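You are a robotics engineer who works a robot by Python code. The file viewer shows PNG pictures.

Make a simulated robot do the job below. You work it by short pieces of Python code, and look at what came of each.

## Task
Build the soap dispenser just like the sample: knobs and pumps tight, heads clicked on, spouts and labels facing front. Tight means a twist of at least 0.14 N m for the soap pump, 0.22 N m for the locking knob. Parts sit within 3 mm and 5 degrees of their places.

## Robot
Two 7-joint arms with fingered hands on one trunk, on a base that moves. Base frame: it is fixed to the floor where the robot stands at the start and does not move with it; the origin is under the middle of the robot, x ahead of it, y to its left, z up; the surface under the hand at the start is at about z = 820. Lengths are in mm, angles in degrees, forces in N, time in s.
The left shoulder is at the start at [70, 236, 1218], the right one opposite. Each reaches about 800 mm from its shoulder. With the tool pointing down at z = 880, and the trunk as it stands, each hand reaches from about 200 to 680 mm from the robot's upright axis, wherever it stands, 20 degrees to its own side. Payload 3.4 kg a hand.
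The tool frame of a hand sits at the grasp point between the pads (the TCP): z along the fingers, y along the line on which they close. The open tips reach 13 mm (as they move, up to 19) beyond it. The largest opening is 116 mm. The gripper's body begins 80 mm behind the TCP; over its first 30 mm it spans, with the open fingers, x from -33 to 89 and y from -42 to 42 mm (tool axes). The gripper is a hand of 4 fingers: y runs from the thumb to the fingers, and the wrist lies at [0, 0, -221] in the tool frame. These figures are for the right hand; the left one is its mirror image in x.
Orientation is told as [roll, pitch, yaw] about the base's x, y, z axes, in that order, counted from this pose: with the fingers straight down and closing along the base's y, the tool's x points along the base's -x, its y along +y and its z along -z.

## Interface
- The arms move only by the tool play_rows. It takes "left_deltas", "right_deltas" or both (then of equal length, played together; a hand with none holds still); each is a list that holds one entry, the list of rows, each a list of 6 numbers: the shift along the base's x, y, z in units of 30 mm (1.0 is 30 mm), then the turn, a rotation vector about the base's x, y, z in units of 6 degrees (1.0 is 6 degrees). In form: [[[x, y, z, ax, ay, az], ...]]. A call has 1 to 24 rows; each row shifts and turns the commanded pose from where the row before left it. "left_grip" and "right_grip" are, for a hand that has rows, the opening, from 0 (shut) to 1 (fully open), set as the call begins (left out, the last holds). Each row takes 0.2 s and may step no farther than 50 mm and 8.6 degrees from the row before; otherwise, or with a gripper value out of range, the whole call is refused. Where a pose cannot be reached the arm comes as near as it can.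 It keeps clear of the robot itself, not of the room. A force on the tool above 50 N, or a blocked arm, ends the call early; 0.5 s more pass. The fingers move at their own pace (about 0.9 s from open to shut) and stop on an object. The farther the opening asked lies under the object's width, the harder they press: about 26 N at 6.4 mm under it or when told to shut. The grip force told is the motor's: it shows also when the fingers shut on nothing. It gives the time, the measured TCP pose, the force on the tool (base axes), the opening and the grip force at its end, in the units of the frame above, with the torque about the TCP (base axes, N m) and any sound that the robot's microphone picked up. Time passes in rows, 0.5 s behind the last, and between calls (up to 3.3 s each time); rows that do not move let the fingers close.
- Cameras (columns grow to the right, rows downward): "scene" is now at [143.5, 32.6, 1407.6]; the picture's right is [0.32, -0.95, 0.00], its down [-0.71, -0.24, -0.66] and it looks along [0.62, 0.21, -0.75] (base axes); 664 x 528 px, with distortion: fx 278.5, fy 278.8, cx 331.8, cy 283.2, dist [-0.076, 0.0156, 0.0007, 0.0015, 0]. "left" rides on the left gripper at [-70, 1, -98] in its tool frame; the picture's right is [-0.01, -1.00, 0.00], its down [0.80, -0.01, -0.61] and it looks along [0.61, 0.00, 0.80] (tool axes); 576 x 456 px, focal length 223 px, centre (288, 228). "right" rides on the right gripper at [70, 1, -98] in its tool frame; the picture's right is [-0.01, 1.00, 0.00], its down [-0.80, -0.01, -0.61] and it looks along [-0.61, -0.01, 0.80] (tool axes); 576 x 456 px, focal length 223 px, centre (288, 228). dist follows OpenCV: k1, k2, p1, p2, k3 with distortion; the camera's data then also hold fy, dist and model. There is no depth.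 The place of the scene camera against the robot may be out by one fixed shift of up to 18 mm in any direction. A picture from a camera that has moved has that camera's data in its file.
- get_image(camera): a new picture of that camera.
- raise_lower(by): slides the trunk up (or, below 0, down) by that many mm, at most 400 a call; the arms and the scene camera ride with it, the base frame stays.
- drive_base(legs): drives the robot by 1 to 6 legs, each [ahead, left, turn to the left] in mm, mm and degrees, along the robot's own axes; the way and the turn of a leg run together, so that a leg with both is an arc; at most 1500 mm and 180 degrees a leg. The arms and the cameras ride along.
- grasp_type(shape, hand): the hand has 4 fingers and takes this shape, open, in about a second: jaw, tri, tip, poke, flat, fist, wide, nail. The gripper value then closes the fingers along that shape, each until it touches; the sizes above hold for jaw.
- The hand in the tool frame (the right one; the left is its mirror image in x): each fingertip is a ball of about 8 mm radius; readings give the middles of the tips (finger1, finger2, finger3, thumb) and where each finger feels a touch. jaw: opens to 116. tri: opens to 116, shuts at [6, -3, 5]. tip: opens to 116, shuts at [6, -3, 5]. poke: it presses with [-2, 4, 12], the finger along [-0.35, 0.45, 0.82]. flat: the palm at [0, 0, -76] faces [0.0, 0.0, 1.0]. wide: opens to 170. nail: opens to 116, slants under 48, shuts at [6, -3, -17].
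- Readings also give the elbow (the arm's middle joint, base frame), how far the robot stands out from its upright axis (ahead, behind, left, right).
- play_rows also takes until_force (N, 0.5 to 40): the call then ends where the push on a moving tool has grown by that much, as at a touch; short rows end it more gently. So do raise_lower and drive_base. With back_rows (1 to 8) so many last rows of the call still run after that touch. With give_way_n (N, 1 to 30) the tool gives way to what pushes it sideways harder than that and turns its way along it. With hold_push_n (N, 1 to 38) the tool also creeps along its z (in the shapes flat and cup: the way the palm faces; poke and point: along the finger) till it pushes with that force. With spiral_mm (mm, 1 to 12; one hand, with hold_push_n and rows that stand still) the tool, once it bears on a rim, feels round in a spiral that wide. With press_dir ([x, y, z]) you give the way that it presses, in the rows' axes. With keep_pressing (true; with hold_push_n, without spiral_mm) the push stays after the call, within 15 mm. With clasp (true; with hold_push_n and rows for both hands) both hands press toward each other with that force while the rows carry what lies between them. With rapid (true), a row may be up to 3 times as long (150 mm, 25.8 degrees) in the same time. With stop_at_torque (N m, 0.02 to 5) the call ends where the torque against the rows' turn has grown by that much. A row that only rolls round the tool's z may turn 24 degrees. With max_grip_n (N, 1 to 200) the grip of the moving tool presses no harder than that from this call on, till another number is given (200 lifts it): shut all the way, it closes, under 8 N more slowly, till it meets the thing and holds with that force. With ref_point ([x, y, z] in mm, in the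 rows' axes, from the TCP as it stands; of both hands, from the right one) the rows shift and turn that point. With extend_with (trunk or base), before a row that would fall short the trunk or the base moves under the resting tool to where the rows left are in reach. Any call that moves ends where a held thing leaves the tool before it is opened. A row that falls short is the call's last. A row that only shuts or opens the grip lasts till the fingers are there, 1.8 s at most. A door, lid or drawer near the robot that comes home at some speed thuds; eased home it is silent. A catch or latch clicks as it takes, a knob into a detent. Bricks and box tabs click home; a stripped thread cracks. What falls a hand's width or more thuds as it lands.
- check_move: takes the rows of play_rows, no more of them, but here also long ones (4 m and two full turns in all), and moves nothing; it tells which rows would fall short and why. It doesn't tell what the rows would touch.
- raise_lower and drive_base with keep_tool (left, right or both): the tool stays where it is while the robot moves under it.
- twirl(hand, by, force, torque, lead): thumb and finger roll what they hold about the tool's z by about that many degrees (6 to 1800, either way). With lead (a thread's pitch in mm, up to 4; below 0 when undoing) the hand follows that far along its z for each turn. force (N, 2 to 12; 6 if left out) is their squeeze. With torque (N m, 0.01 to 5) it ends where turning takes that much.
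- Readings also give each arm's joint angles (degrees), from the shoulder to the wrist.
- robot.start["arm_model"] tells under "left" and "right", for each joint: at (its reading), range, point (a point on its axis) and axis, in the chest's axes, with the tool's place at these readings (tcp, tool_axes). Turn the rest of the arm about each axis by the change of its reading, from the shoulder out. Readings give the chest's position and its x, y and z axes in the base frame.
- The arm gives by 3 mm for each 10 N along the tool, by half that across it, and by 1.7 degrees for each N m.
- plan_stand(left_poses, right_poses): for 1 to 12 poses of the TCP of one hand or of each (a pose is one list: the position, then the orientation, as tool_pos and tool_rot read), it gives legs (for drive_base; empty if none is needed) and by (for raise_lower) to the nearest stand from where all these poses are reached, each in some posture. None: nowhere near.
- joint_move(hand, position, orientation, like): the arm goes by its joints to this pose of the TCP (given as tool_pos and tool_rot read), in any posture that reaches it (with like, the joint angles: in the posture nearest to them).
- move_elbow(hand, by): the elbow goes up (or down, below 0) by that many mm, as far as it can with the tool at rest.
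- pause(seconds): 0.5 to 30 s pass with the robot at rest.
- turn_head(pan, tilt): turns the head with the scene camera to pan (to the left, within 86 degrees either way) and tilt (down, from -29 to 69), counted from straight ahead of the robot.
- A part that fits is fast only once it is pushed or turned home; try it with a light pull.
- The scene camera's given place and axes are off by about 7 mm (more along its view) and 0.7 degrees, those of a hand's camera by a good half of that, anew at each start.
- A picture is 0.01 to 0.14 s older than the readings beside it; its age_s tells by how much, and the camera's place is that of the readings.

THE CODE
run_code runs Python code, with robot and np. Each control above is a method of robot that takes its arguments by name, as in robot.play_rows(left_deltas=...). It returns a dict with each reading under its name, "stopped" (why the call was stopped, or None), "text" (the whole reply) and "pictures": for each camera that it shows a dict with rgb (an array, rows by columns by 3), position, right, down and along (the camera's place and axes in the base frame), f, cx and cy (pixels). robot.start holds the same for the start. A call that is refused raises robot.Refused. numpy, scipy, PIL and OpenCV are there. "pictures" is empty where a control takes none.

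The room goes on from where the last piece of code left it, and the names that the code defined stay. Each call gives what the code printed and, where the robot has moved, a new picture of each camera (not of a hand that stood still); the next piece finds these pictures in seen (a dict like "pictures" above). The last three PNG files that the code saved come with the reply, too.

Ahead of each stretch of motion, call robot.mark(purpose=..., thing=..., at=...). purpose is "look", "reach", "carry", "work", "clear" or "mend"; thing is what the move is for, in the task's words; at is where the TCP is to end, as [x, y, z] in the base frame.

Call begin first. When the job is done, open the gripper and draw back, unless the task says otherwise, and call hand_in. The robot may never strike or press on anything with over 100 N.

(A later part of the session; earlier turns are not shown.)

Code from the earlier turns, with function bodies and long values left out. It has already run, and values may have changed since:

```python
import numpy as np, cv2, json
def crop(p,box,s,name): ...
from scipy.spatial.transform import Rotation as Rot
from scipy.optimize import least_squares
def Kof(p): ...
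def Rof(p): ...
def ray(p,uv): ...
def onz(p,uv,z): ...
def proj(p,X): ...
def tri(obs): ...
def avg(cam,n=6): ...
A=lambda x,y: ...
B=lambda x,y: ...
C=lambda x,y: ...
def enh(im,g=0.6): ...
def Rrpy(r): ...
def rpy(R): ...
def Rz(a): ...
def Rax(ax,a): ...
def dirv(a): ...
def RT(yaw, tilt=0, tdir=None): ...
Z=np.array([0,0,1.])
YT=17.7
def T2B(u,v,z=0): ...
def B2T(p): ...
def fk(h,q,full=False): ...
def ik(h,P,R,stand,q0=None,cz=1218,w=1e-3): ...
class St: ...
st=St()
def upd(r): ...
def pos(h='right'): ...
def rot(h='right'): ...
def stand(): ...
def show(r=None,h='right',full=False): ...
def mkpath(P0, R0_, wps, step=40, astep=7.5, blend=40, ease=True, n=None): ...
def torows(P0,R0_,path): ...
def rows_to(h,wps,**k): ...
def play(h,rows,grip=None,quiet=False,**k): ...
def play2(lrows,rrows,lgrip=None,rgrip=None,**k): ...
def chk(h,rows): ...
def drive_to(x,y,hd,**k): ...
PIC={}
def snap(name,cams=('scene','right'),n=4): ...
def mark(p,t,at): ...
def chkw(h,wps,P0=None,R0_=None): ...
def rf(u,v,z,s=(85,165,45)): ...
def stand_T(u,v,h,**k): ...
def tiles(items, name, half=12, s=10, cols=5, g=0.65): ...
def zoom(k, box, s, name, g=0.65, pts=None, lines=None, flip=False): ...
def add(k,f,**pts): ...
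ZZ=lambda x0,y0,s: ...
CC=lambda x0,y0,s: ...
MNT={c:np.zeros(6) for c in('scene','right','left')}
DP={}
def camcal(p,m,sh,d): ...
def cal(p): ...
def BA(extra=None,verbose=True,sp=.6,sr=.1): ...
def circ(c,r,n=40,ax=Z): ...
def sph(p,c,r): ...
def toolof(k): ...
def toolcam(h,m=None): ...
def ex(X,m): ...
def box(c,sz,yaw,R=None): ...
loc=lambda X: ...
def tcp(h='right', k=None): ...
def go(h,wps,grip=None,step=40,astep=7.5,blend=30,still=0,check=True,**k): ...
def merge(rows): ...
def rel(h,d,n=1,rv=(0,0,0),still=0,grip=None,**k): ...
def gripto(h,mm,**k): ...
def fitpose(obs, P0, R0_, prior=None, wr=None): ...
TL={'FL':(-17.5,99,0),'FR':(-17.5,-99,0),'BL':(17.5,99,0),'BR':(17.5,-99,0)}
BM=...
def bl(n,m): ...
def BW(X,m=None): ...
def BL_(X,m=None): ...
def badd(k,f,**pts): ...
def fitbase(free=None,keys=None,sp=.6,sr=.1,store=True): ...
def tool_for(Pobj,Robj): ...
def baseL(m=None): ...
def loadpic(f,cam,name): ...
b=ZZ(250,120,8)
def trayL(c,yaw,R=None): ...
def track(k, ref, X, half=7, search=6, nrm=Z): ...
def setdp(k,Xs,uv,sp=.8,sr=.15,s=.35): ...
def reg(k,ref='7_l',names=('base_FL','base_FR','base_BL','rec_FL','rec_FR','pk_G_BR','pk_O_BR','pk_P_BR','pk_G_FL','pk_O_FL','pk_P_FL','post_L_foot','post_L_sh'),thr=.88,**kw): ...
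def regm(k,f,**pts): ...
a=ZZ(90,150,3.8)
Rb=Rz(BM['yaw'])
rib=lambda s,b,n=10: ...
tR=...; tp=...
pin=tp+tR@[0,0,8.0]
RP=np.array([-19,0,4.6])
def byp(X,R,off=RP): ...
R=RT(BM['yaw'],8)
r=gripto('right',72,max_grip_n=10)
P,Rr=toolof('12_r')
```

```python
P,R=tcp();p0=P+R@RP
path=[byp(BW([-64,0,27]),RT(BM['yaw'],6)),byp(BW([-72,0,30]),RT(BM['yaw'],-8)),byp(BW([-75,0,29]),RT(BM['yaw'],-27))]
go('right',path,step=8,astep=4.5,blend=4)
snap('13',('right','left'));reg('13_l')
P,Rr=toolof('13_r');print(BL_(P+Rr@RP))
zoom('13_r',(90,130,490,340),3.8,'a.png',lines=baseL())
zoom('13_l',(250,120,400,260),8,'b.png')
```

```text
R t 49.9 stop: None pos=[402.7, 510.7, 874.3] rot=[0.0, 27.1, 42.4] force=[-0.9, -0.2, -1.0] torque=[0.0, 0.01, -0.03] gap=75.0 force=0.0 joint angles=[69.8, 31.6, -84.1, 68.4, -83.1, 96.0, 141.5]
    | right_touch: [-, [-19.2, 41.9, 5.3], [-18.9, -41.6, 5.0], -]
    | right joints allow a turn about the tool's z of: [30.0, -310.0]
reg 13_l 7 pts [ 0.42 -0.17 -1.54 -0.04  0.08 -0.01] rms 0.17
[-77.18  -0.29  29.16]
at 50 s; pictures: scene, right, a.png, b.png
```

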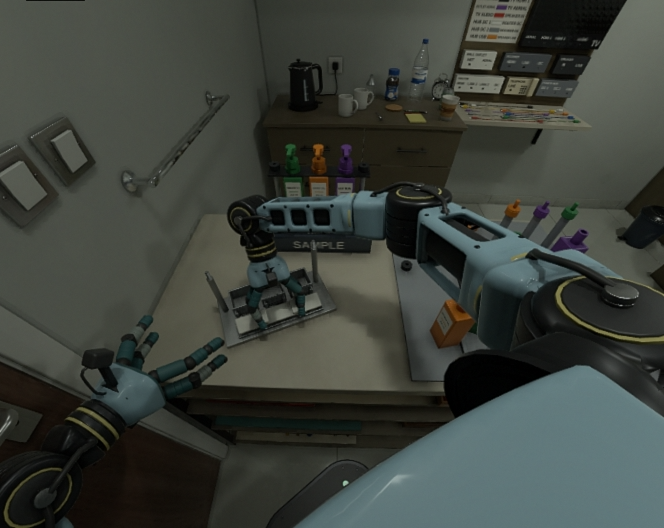

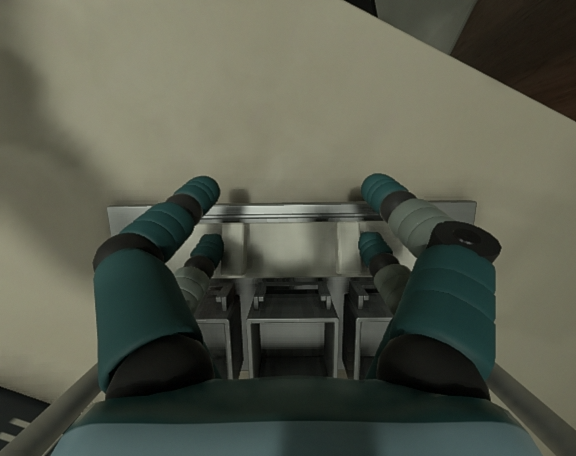

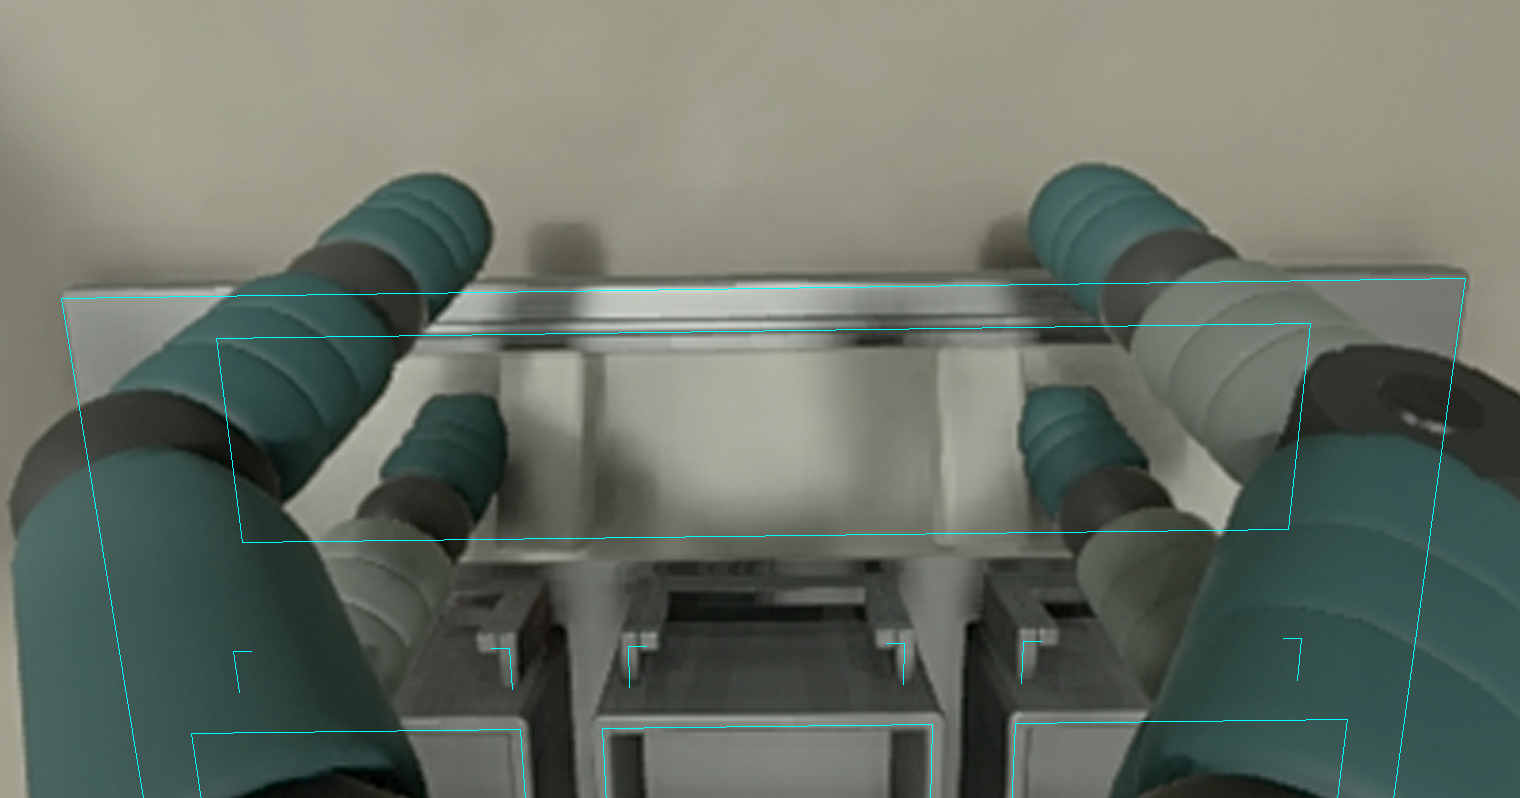

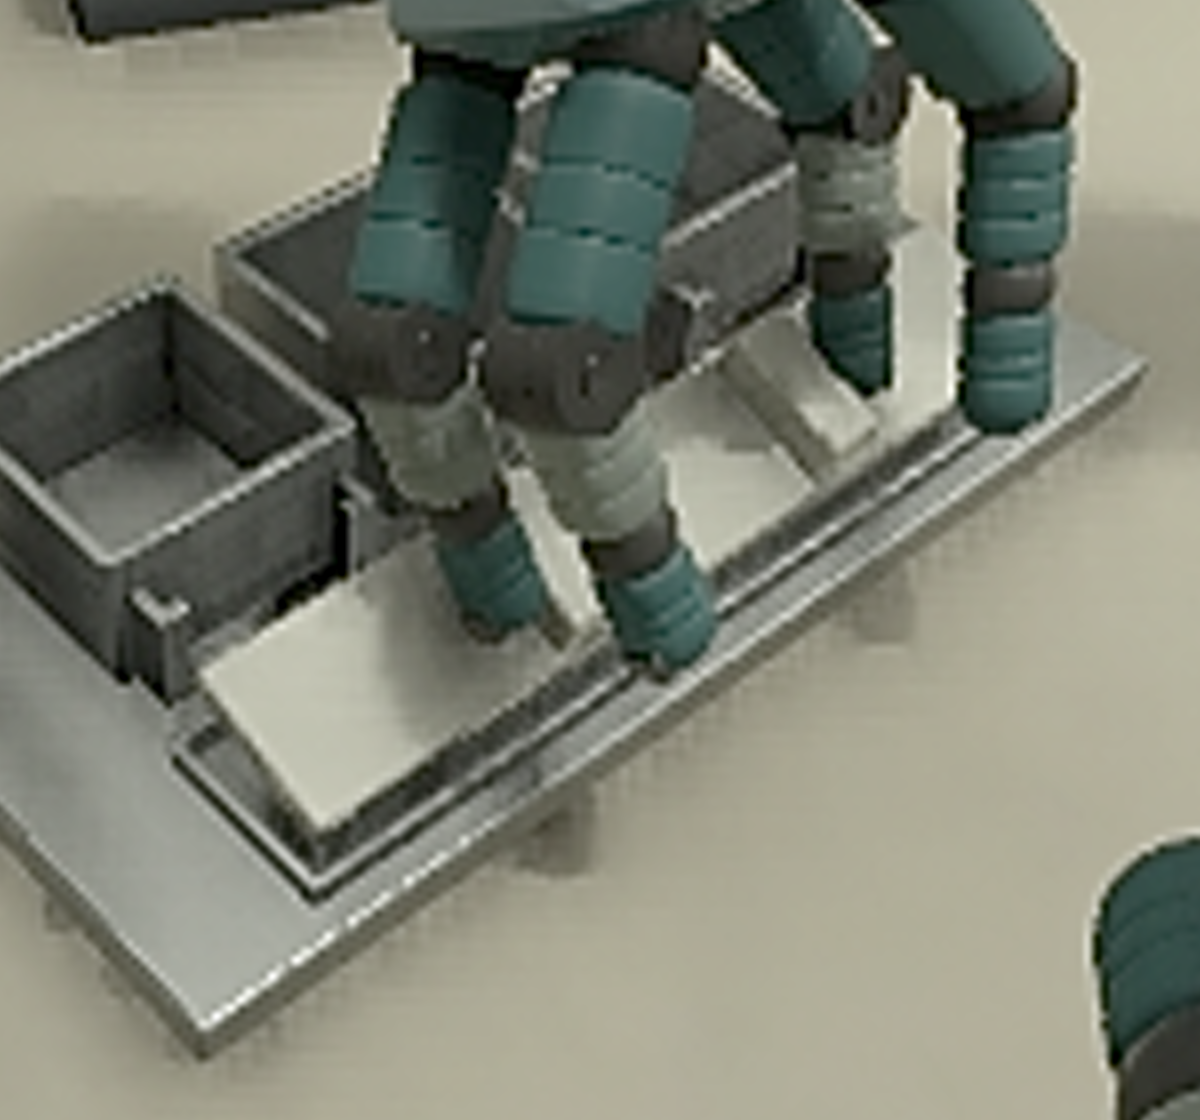

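```python
a=ZZ(90,130,3.8);b=ZZ(250,120,8)
regm('13_r',a,base_FR=(63,296),base_FL=(1469,277),pk_O_FR=(603,723),pk_O_FL=(936,719),pk_P_FL=(522,724),pk_G_FR=(1015,717),lip_O_R=(640,639),lip_O_L=(893,636))
tp,tR=fitpose([('13_l',TL['FL'],b(317,826)),('13_l',TL['BL'],b(201,672)),('13_l',TL['BR'],b(921,226)),('13_r',rib(-1,-1),a(541,353)),('13_r',rib(-1,1),a(980,346)),('13_r',rib(1,-1),a(540,549)),('13_r',rib(1,1),a(987,544)),('13_r',(-17.5,0,0),a(763,350)),('13_r',(17.5,0,0),a(763,558))],BW([-72,0,20]),Rb@Rax([0,1,0],-25))
print(BL_(tp),Rot.from_matrix(Rb.T@tR).as_euler('xyz',degrees=True))
P,Rr=toolof('13_r');print('pinch',BL_(P+Rr@RP),'in tray',tR.T@(P+Rr@RP-tp),'front bottom',BL_(tp+tR@[-17.5,0,-4]))
zoom('13_r',(90,130,490,340),3.5,'a.png',lines=baseL()+trayL(tp,0,tR))
zoom('13_l',(250,120,400,260),7,'b.png',lines=trayL(tp,0,tR))
```

```text
reg 13_r 8 pts [ 0.62  0.43  0.14  0.   -0.09 -0.  ] rms 0.71
res [ 0.8  0.2 -0.  -0.4  0.7  0.1  0.8  0.4 -0.3  0.4 -0.2  0.1  0.5  0.2 -0.5 -0.2  0.2 -0.6]
[-72.36  -0.48  21.51] [  1.15 -19.03  -0.07]
pinch [-76.29  -0.52  29.34] in tray [-1.16  0.13  8.69] front bottom [-87.6   -0.39  12.02]
at 50 s; pictures: a.png, b.png
```

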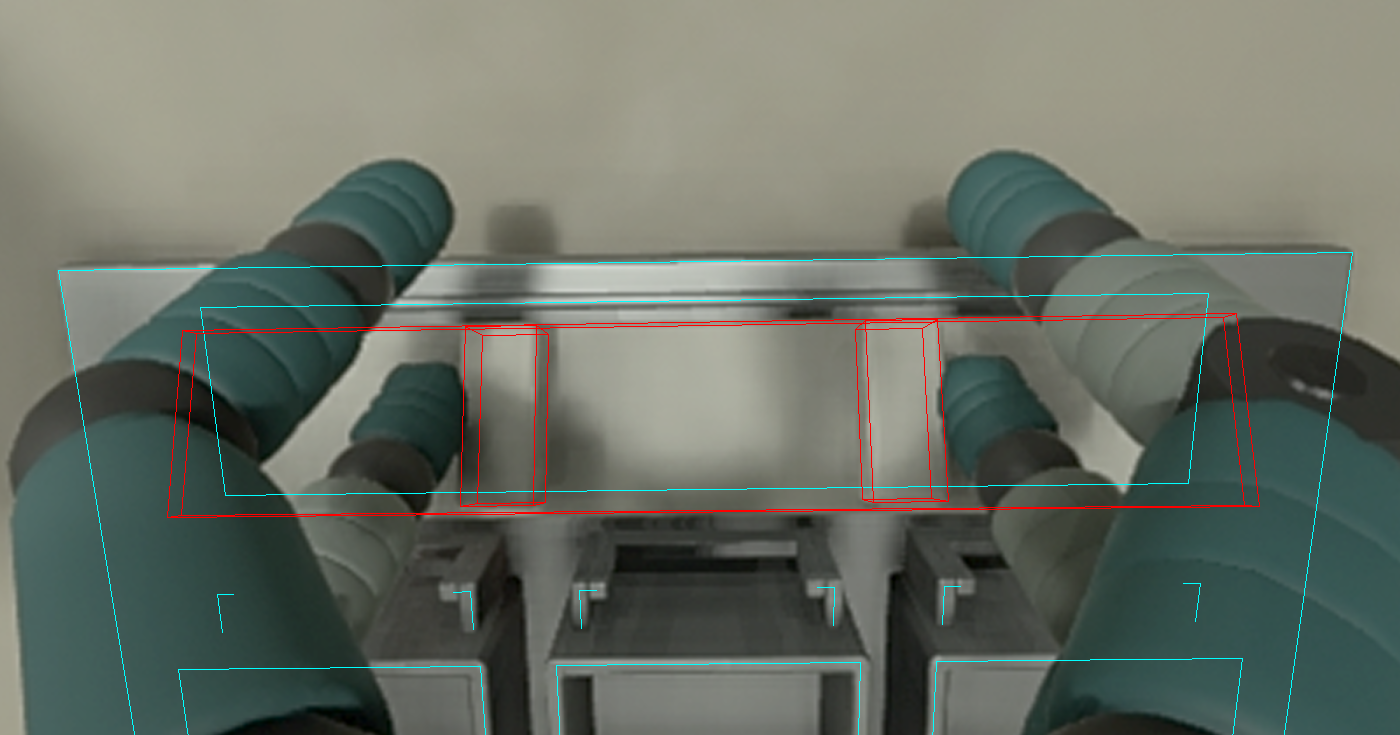

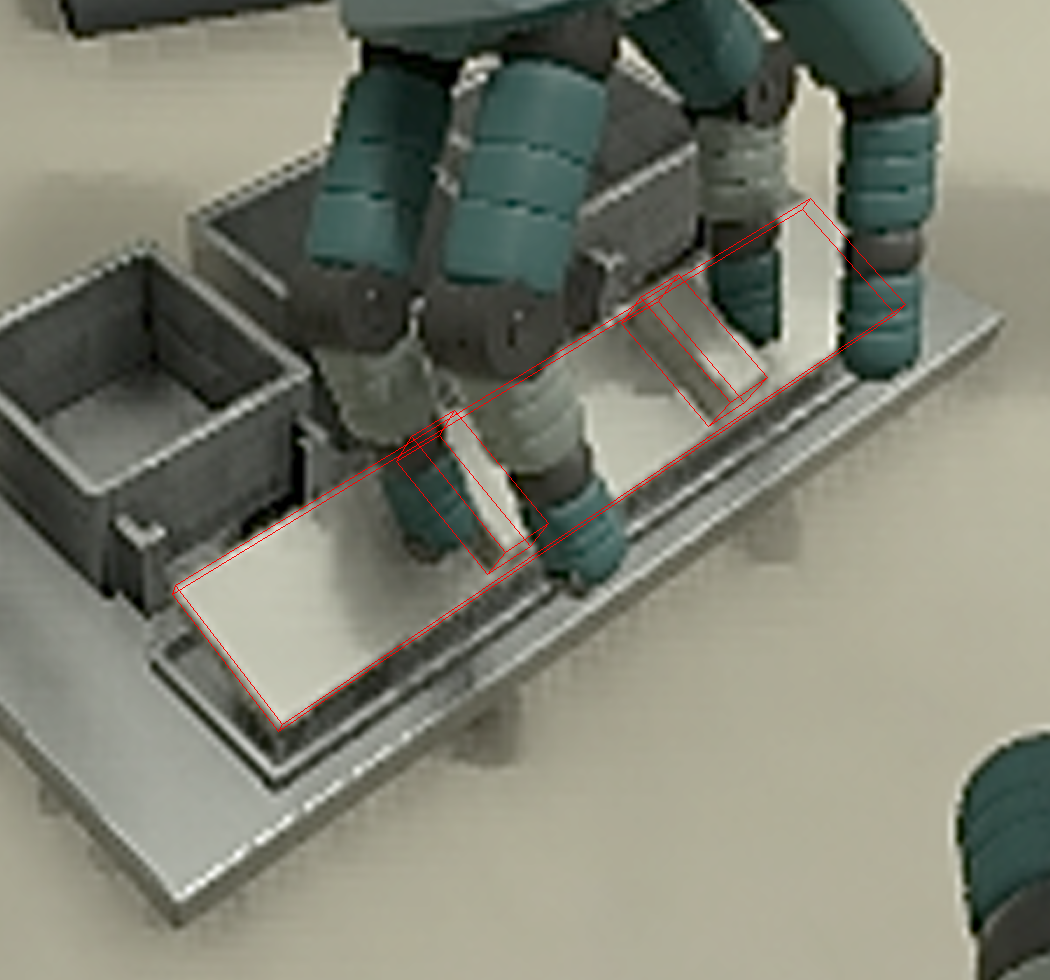

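```python
P,R=toolof('13_r')
path=mkpath(P,R,[byp(BW([-75.0,0,22]),RT(BM['yaw'],-35)),byp(BW([-75.0,0,16]),RT(BM['yaw'],-35)),byp(BW([-72.6,0,12.6]),RT(BM['yaw'],-35)),byp(BW([-72.6,0,10.5]),RT(BM['yaw'],-35))],step=2,astep=2.5,blend=1,ease=False)
rows=torows(P,R,path);print(len(rows));c=chk('right',rows)
if 'every row' in c['text']:
    play('right',rows,until_force=3)
    snap('14',('right','left'));reg('14_l')
    P,Rr=toolof('14_r');print(BL_(P+Rr@RP))
    zoom('14_r',(90,130,490,340),3.5,'a.png')
    zoom('14_l',(250,120,400,260),7,'b.png',lines=trayL(BW([-71.5,0,4]),BM['yaw'])[:2])
```

```text
10
CHK every row is in reach
right fingertips at the last pose, as now bent (base frame): [[363.0, 535.0, 865.0], [384.0, 558.0, 843.0], [447.0, 489.0, 843.0], [422.0, 470.0, 865.0]]
R t 52.3 stop: stopped in row 10 (right hand): the force on the tool changed by as much as was asked; the commanded pose now lies on the row's line, as far along as the tool got pos=[406.1, 513.9, 864.1] rot=[0.0, 35.0, 42.5] force=[-1.5, -0.6, -0.9] torque=[0.02, 0.06, 0.02] gap=74.3 force=0.1 joint angles=[68.8, 23.6, -84.3, 51.0, -79.8, 101.5, 132.6]
    | right_touch: [-, [-19.3, 42.0, 4.7], [-19.2, -41.8, 4.2], -]
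    | right joints allow a turn about the tool's z of: [40.0, -300.0]
    | stopped in row 10 (right hand): the force on the tool changed by as much as was asked; the commanded pose now lies on the row's line, as far along as the tool got
reg 14_l 7 pts [ 0.28 -0.07 -1.53 -0.06  0.04  0.02] rms 0.19
[-72.8   -0.19  16.29]
at 52 s; pictures: scene, right, a.png, b.png
```

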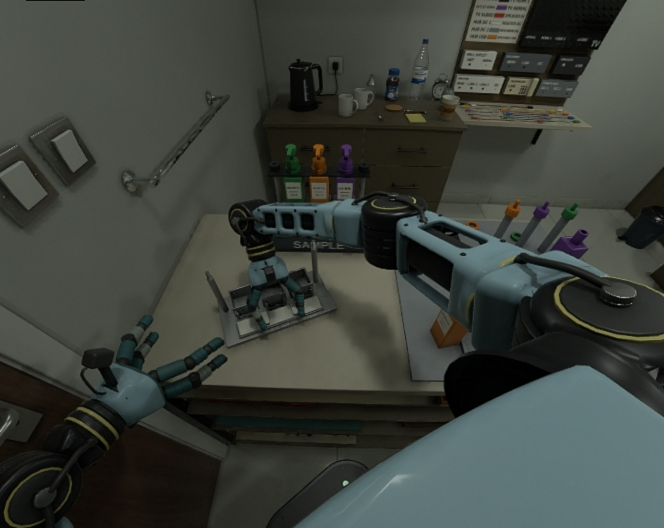

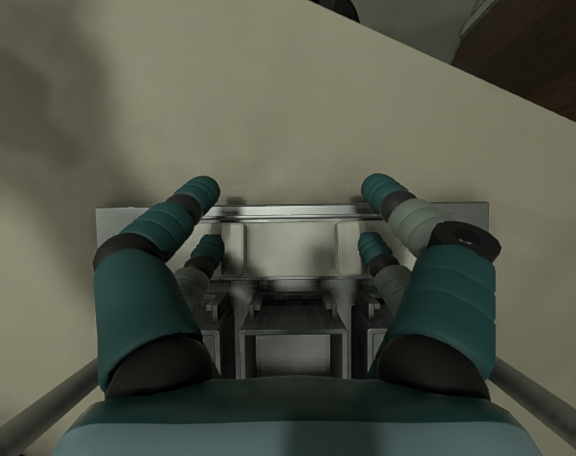

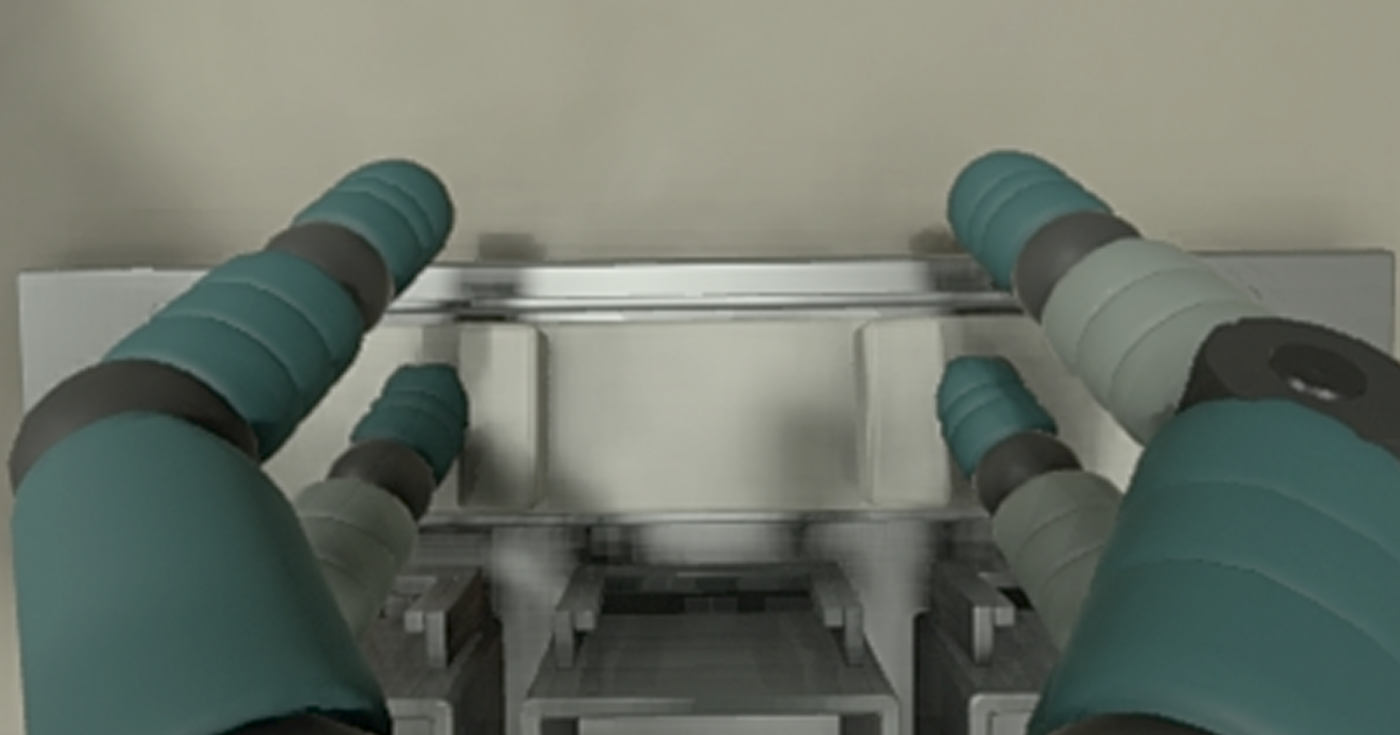

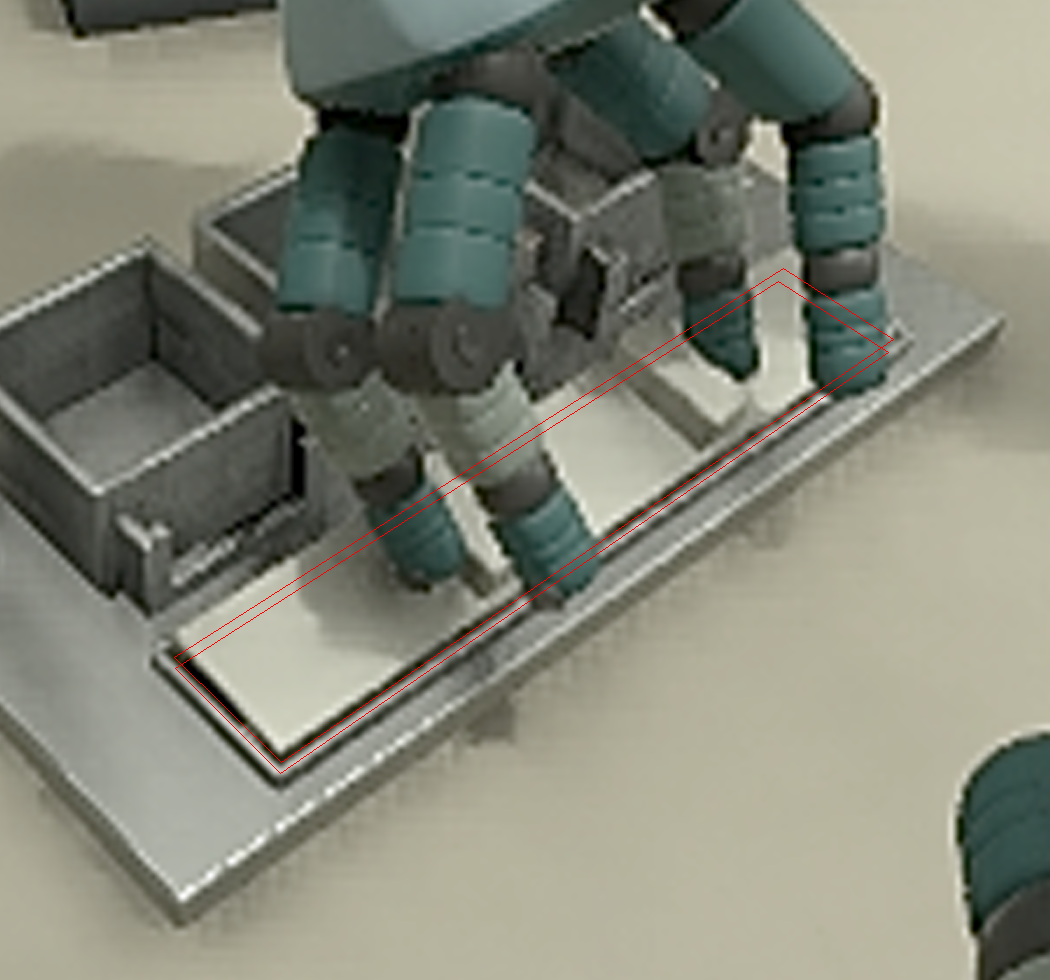

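```python
rows=[np.r_[(Rb@[-1.0,0.1,0])/30,0,0,0].tolist()]*2+[[0,0,-1/30,0,0,0]]*5
play('right',rows,until_force=3)
snap('15',('right','left'));reg('15_l')
P,Rr=toolof('15_r');print(BL_(P+Rr@RP),BL_(pos()+rot()@RP))
zoom('15_r',(90,130,490,340),3.5,'a.png')
zoom('15_l',(250,120,400,260),7,'b.png',lines=trayL(BW([-71.5,0,4]),BM['yaw'])[:2])
```

```text
R t 53.8 stop: stopped in row 5 (right hand): the force on the tool changed by as much as was asked; the commanded pose now lies on the row's line, as far along as the tool got pos=[406.0, 514.3, 864.4] rot=[-0.1, 34.9, 42.4] force=[0.8, -1.0, -0.5] torque=[0.0, 0.01, 0.02] gap=74.3 force=0.0 joint angles=[68.9, 23.6, -84.2, 51.2, -79.8, 101.5, 132.9]
    | right_touch: [-, [-18.7, 41.9, 3.4], [-19.8, -41.9, 3.9], -]
    | right joints allow a turn about the tool's z of: [40.0, -300.0]
    | stopped in row 5 (right hand): the force on the tool changed by as much as was asked; the commanded pose now lies on the row's line, as far along as the tool got
reg 15_l 7 pts [ 0.24 -0.03 -1.55 -0.09  0.06  0.03] rms 0.18
[-72.65   0.24  16.6 ] [-72.4   -0.64  16.88]
at 54 s; pictures: scene, a.png, b.png
```

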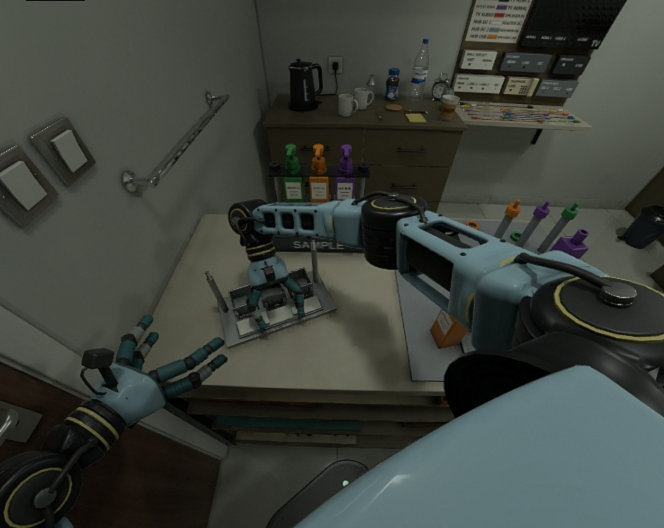

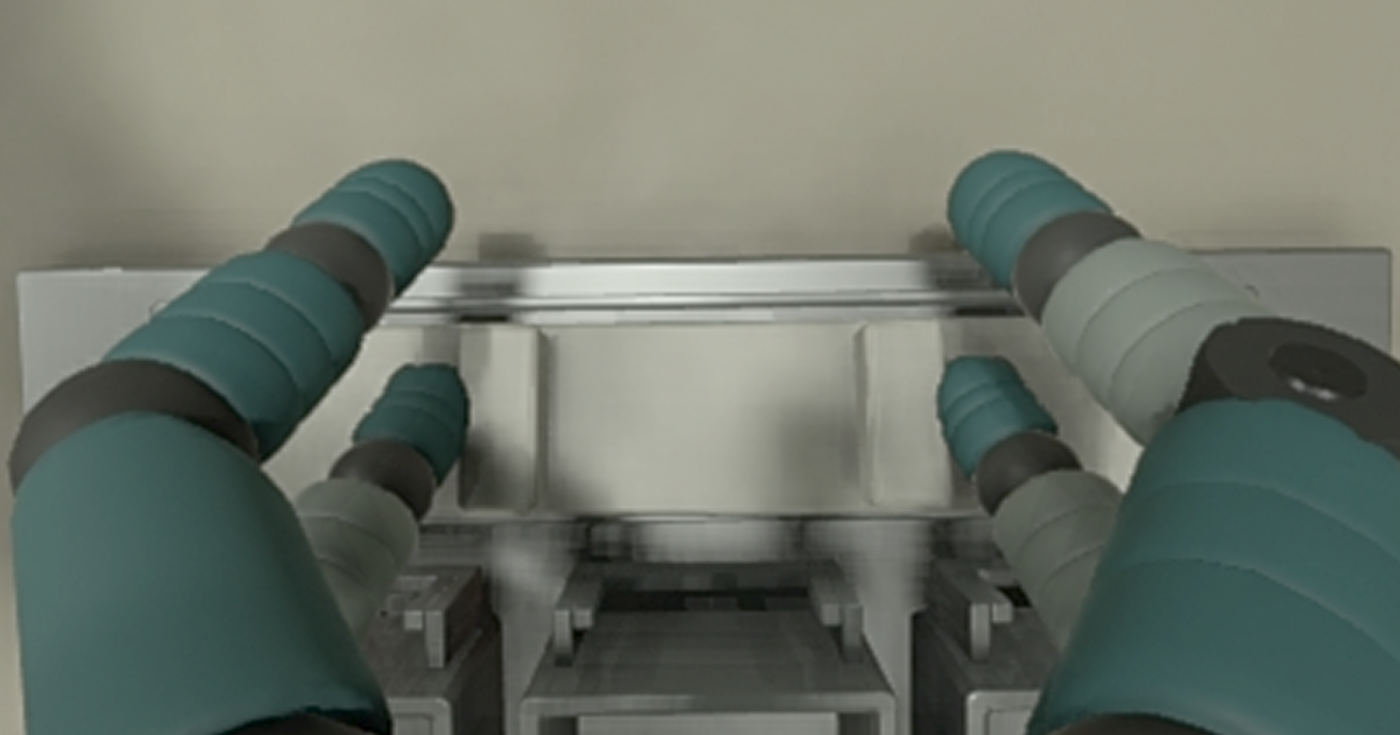

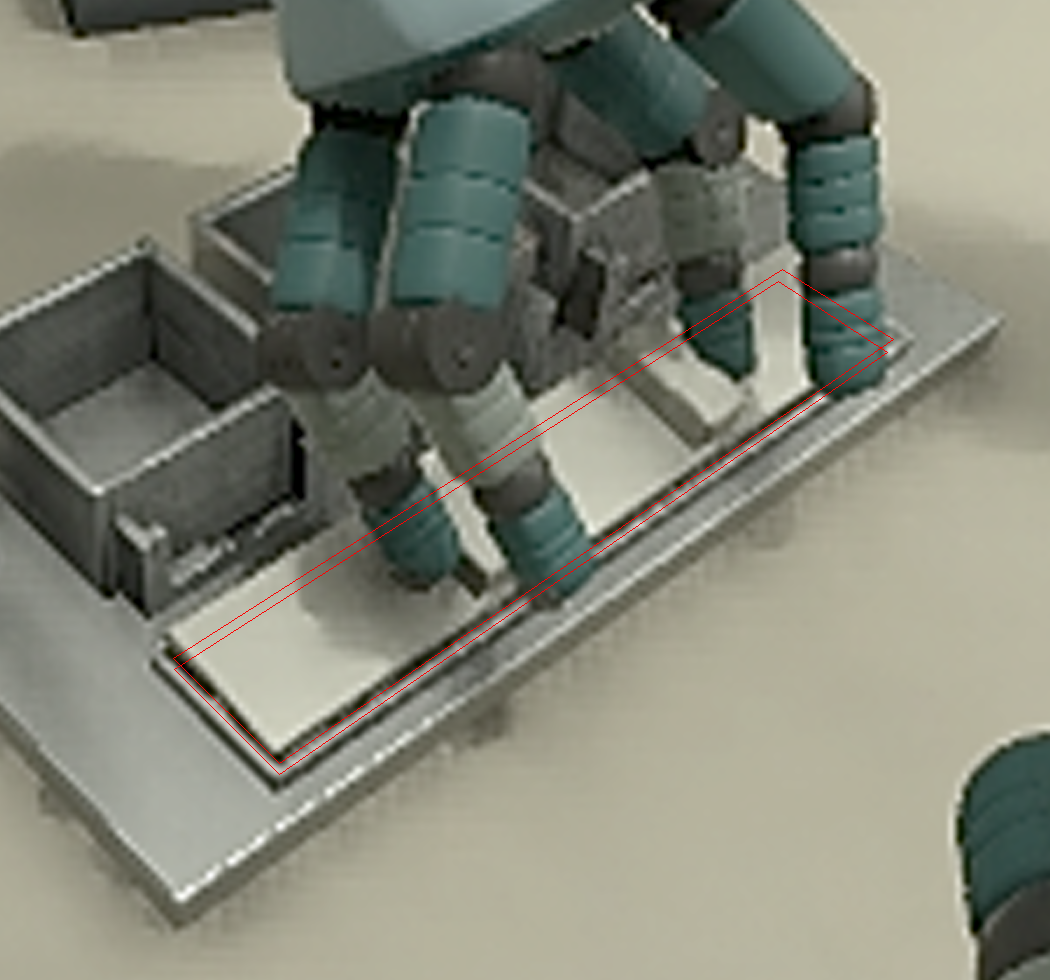

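```python
rows=[np.r_[(Rb@[-0.3,0,2])/30,0,0,0].tolist(),np.r_[(Rb@[-1.7,0,0])/30,0,0,0].tolist()]
play('right',rows,quiet=True);P,R=tcp();print(BL_(P+R@RP))
play('right',[[0,0,-1.2/30,0,0,0]]*7,until_force=3)
snap('16',('right','left'));reg('16_l')
P,Rr=toolof('16_r');print(BL_(P+Rr@RP),BL_(pos()+rot()@RP))
zoom('16_r',(190,190,390,310),6,'a.png')
zoom('16_l',(250,120,400,260),7,'b.png',lines=trayL(BW([-71.5,0,4]),BM['yaw'])[:2])
```

```text
[-75.72  -0.44  18.43]
R t 56.6 stop: stopped in row 4 (right hand): the force on the tool changed by as much as was asked; the commanded pose now lies on the row's line, as far along as the tool got pos=[403.8, 512.6, 863.6] rot=[-0.1, 35.0, 42.5] force=[1.5, 1.7, 1.1] torque=[-0.01, -0.04, 0.06] gap=74.3 force=0.1 joint angles=[68.8, 24.4, -84.2, 52.9, -79.8, 101.3, 133.7]
    | right_touch: [-, [-19.3, 42.6, 5.6], [-18.9, -42.1, 5.3], -]
    | right joints allow a turn about the tool's z of: [40.0, -300.0]
    | stopped in row 4 (right hand): the force on the tool changed by as much as was asked; the commanded pose now lies on the row's line, as far along as the tool got
reg 16_l 7 pts [ 0.33 -0.08 -1.56 -0.1   0.07  0.02] rms 0.18
[-75.79  -0.17  18.12] [-75.2   -0.38  16.05]
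at 57 s; pictures: scene, a.png, b.png
```

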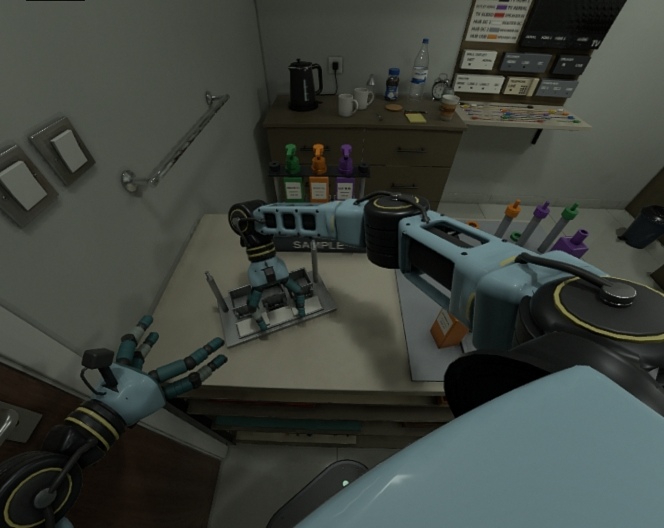

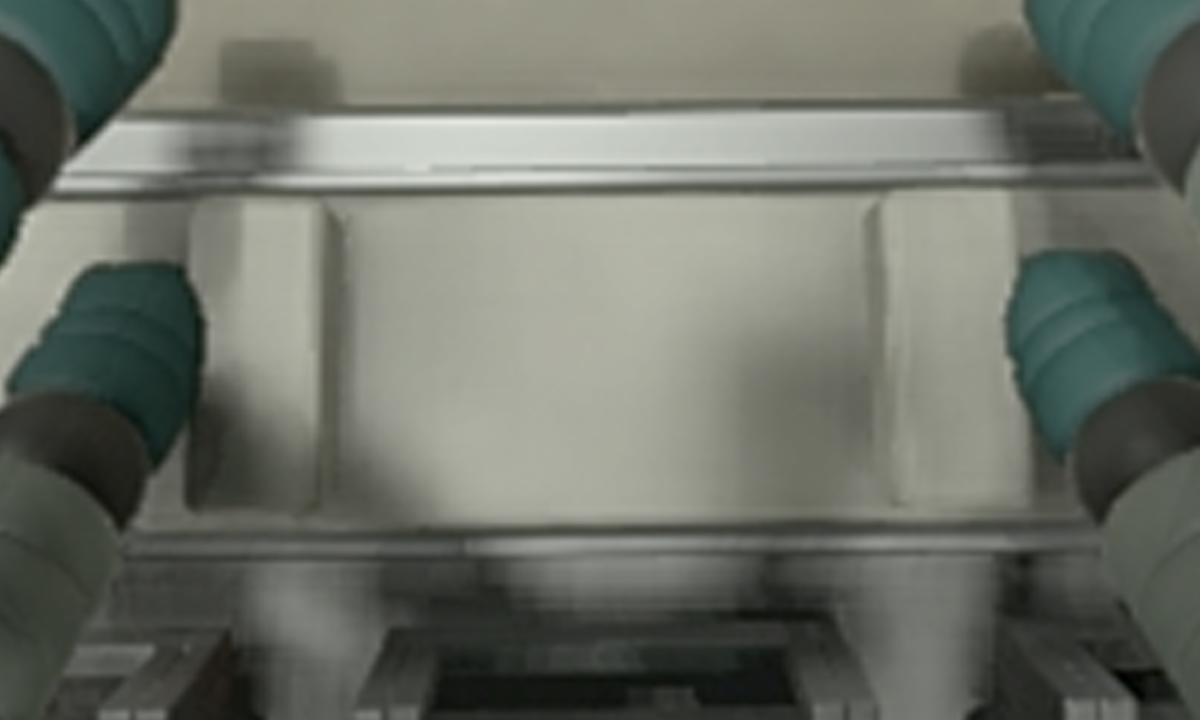

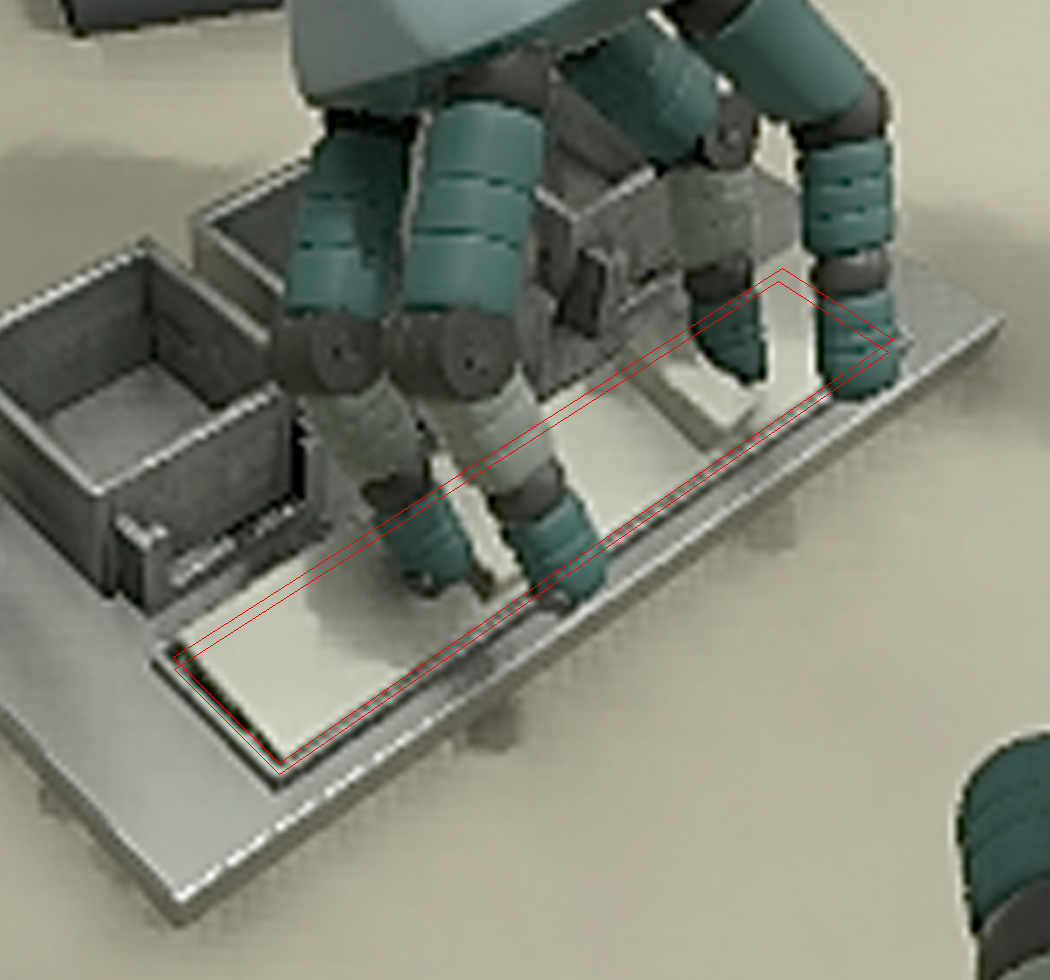

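```python
mark('clear','drip tray',pos()+Z*60)
r=gripto('right',98);print(r['right_fingertips'])
snap('17',('right','left'));reg('17_l')
zoom('17_r',(190,190,390,310),6,'a.png')
zoom('17_l',(250,120,400,260),7,'b.png',lines=trayL(BW([-71.5,0,4]),BM['yaw'])[:2])
```

```text
R t 57.9 stop: None pos=[403.3, 514.1, 866.3] rot=[0.1, 34.7, 42.5] force=[3.2, 2.7, 5.3] torque=[0.08, -0.1, 0.02] gap=97.0 force=0.0 joint angles=[68.9, 24.4, -84.2, 53.0, -79.8, 101.3, 133.8]
    | left_mean force: [-0.11, -0.02, 0.02]
    | right_mean force: [2.92, 2.94, 4.02]
    | right_touch: [-, [-18.6, 42.5, 6.7], [-18.4, -42.0, 7.7], -]
    | right joints allow a turn about the tool's z of: [40.0, -300.0]
[[19.4, 56.8, 4.0], [-18.7, 46.5, 8.0], [-19.5, -48.7, 7.0], [18.5, -56.9, 5.0]]
reg 17_l 7 pts [ 0.3  -0.08 -1.47 -0.08  0.06  0.01] rms 0.17
at 58 s; pictures: scene, right, a.png, b.png
```

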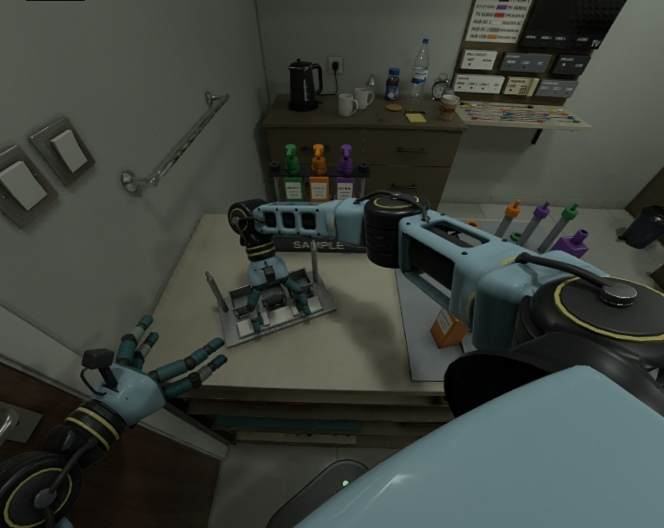

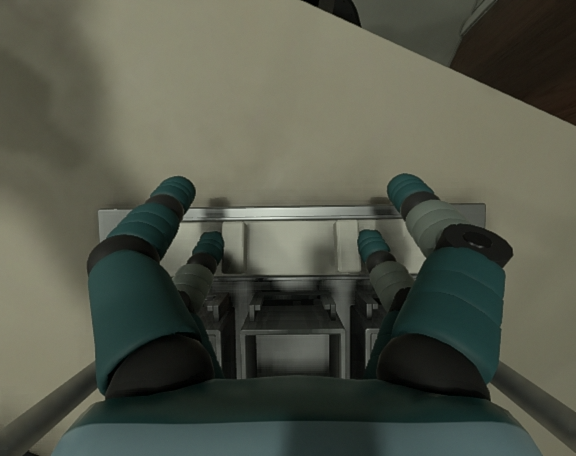

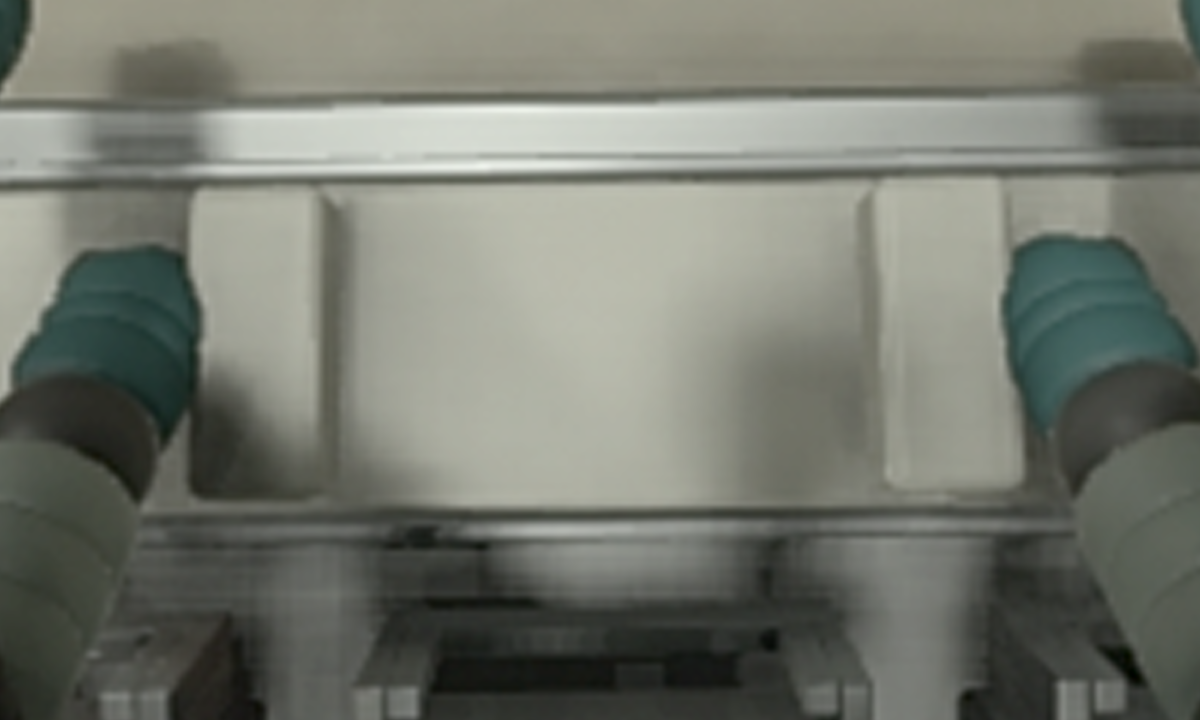

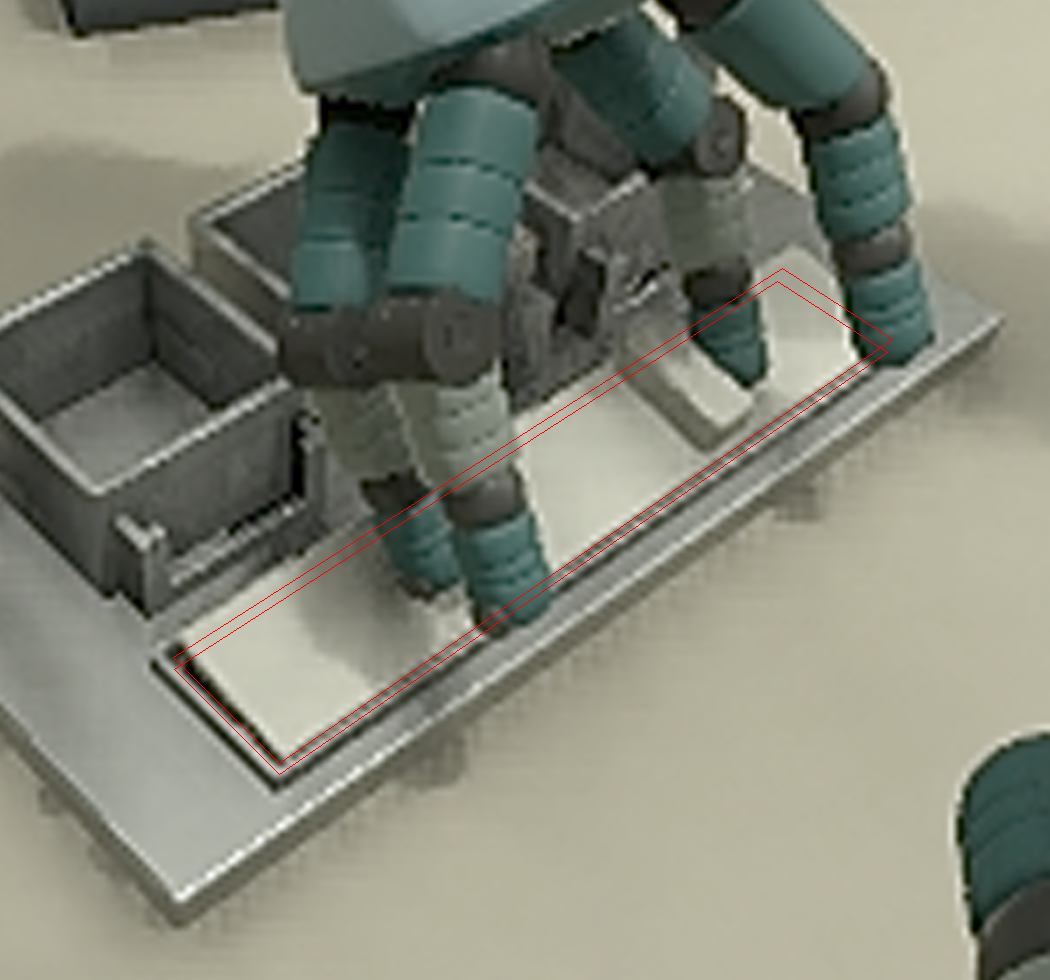

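```python
r=gripto('right',116,max_grip_n=200);print(r['right_fingertips'])
snap('18',('right','left'));reg('18_l')
zoom('18_r',(190,190,390,310),6,'a.png')
zoom('18_l',(250,120,400,260),7,'b.png',lines=trayL(BW([-71.5,0,4]),BM['yaw'])[:2])
```

```text
R t 59.2 stop: None pos=[403.3, 513.7, 866.6] rot=[0.1, 34.7, 42.5] force=[0.1, -0.2, 0.3] torque=[0.03, -0.01, 0.02] gap=115.6 force=0.1 joint angles=[68.9, 24.4, -84.2, 52.8, -79.8, 101.4, 133.7]
    | left_mean force: [-0.11, -0.15, 0.16]
    | right_mean force: [0.42, 0.04, -0.04]
    | right joints allow a turn about the tool's z of: [40.0, -300.0]
[[18.7, 65.0, 3.7], [-19.3, 66.3, 4.9], [-18.7, -65.3, 4.7], [19.0, -65.5, 5.5]]
reg 18_l 7 pts [ 0.85 -0.27 -2.01  0.05  0.11 -0.01] rms 0.37
at 59 s; pictures: scene, right, a.png, b.png
```

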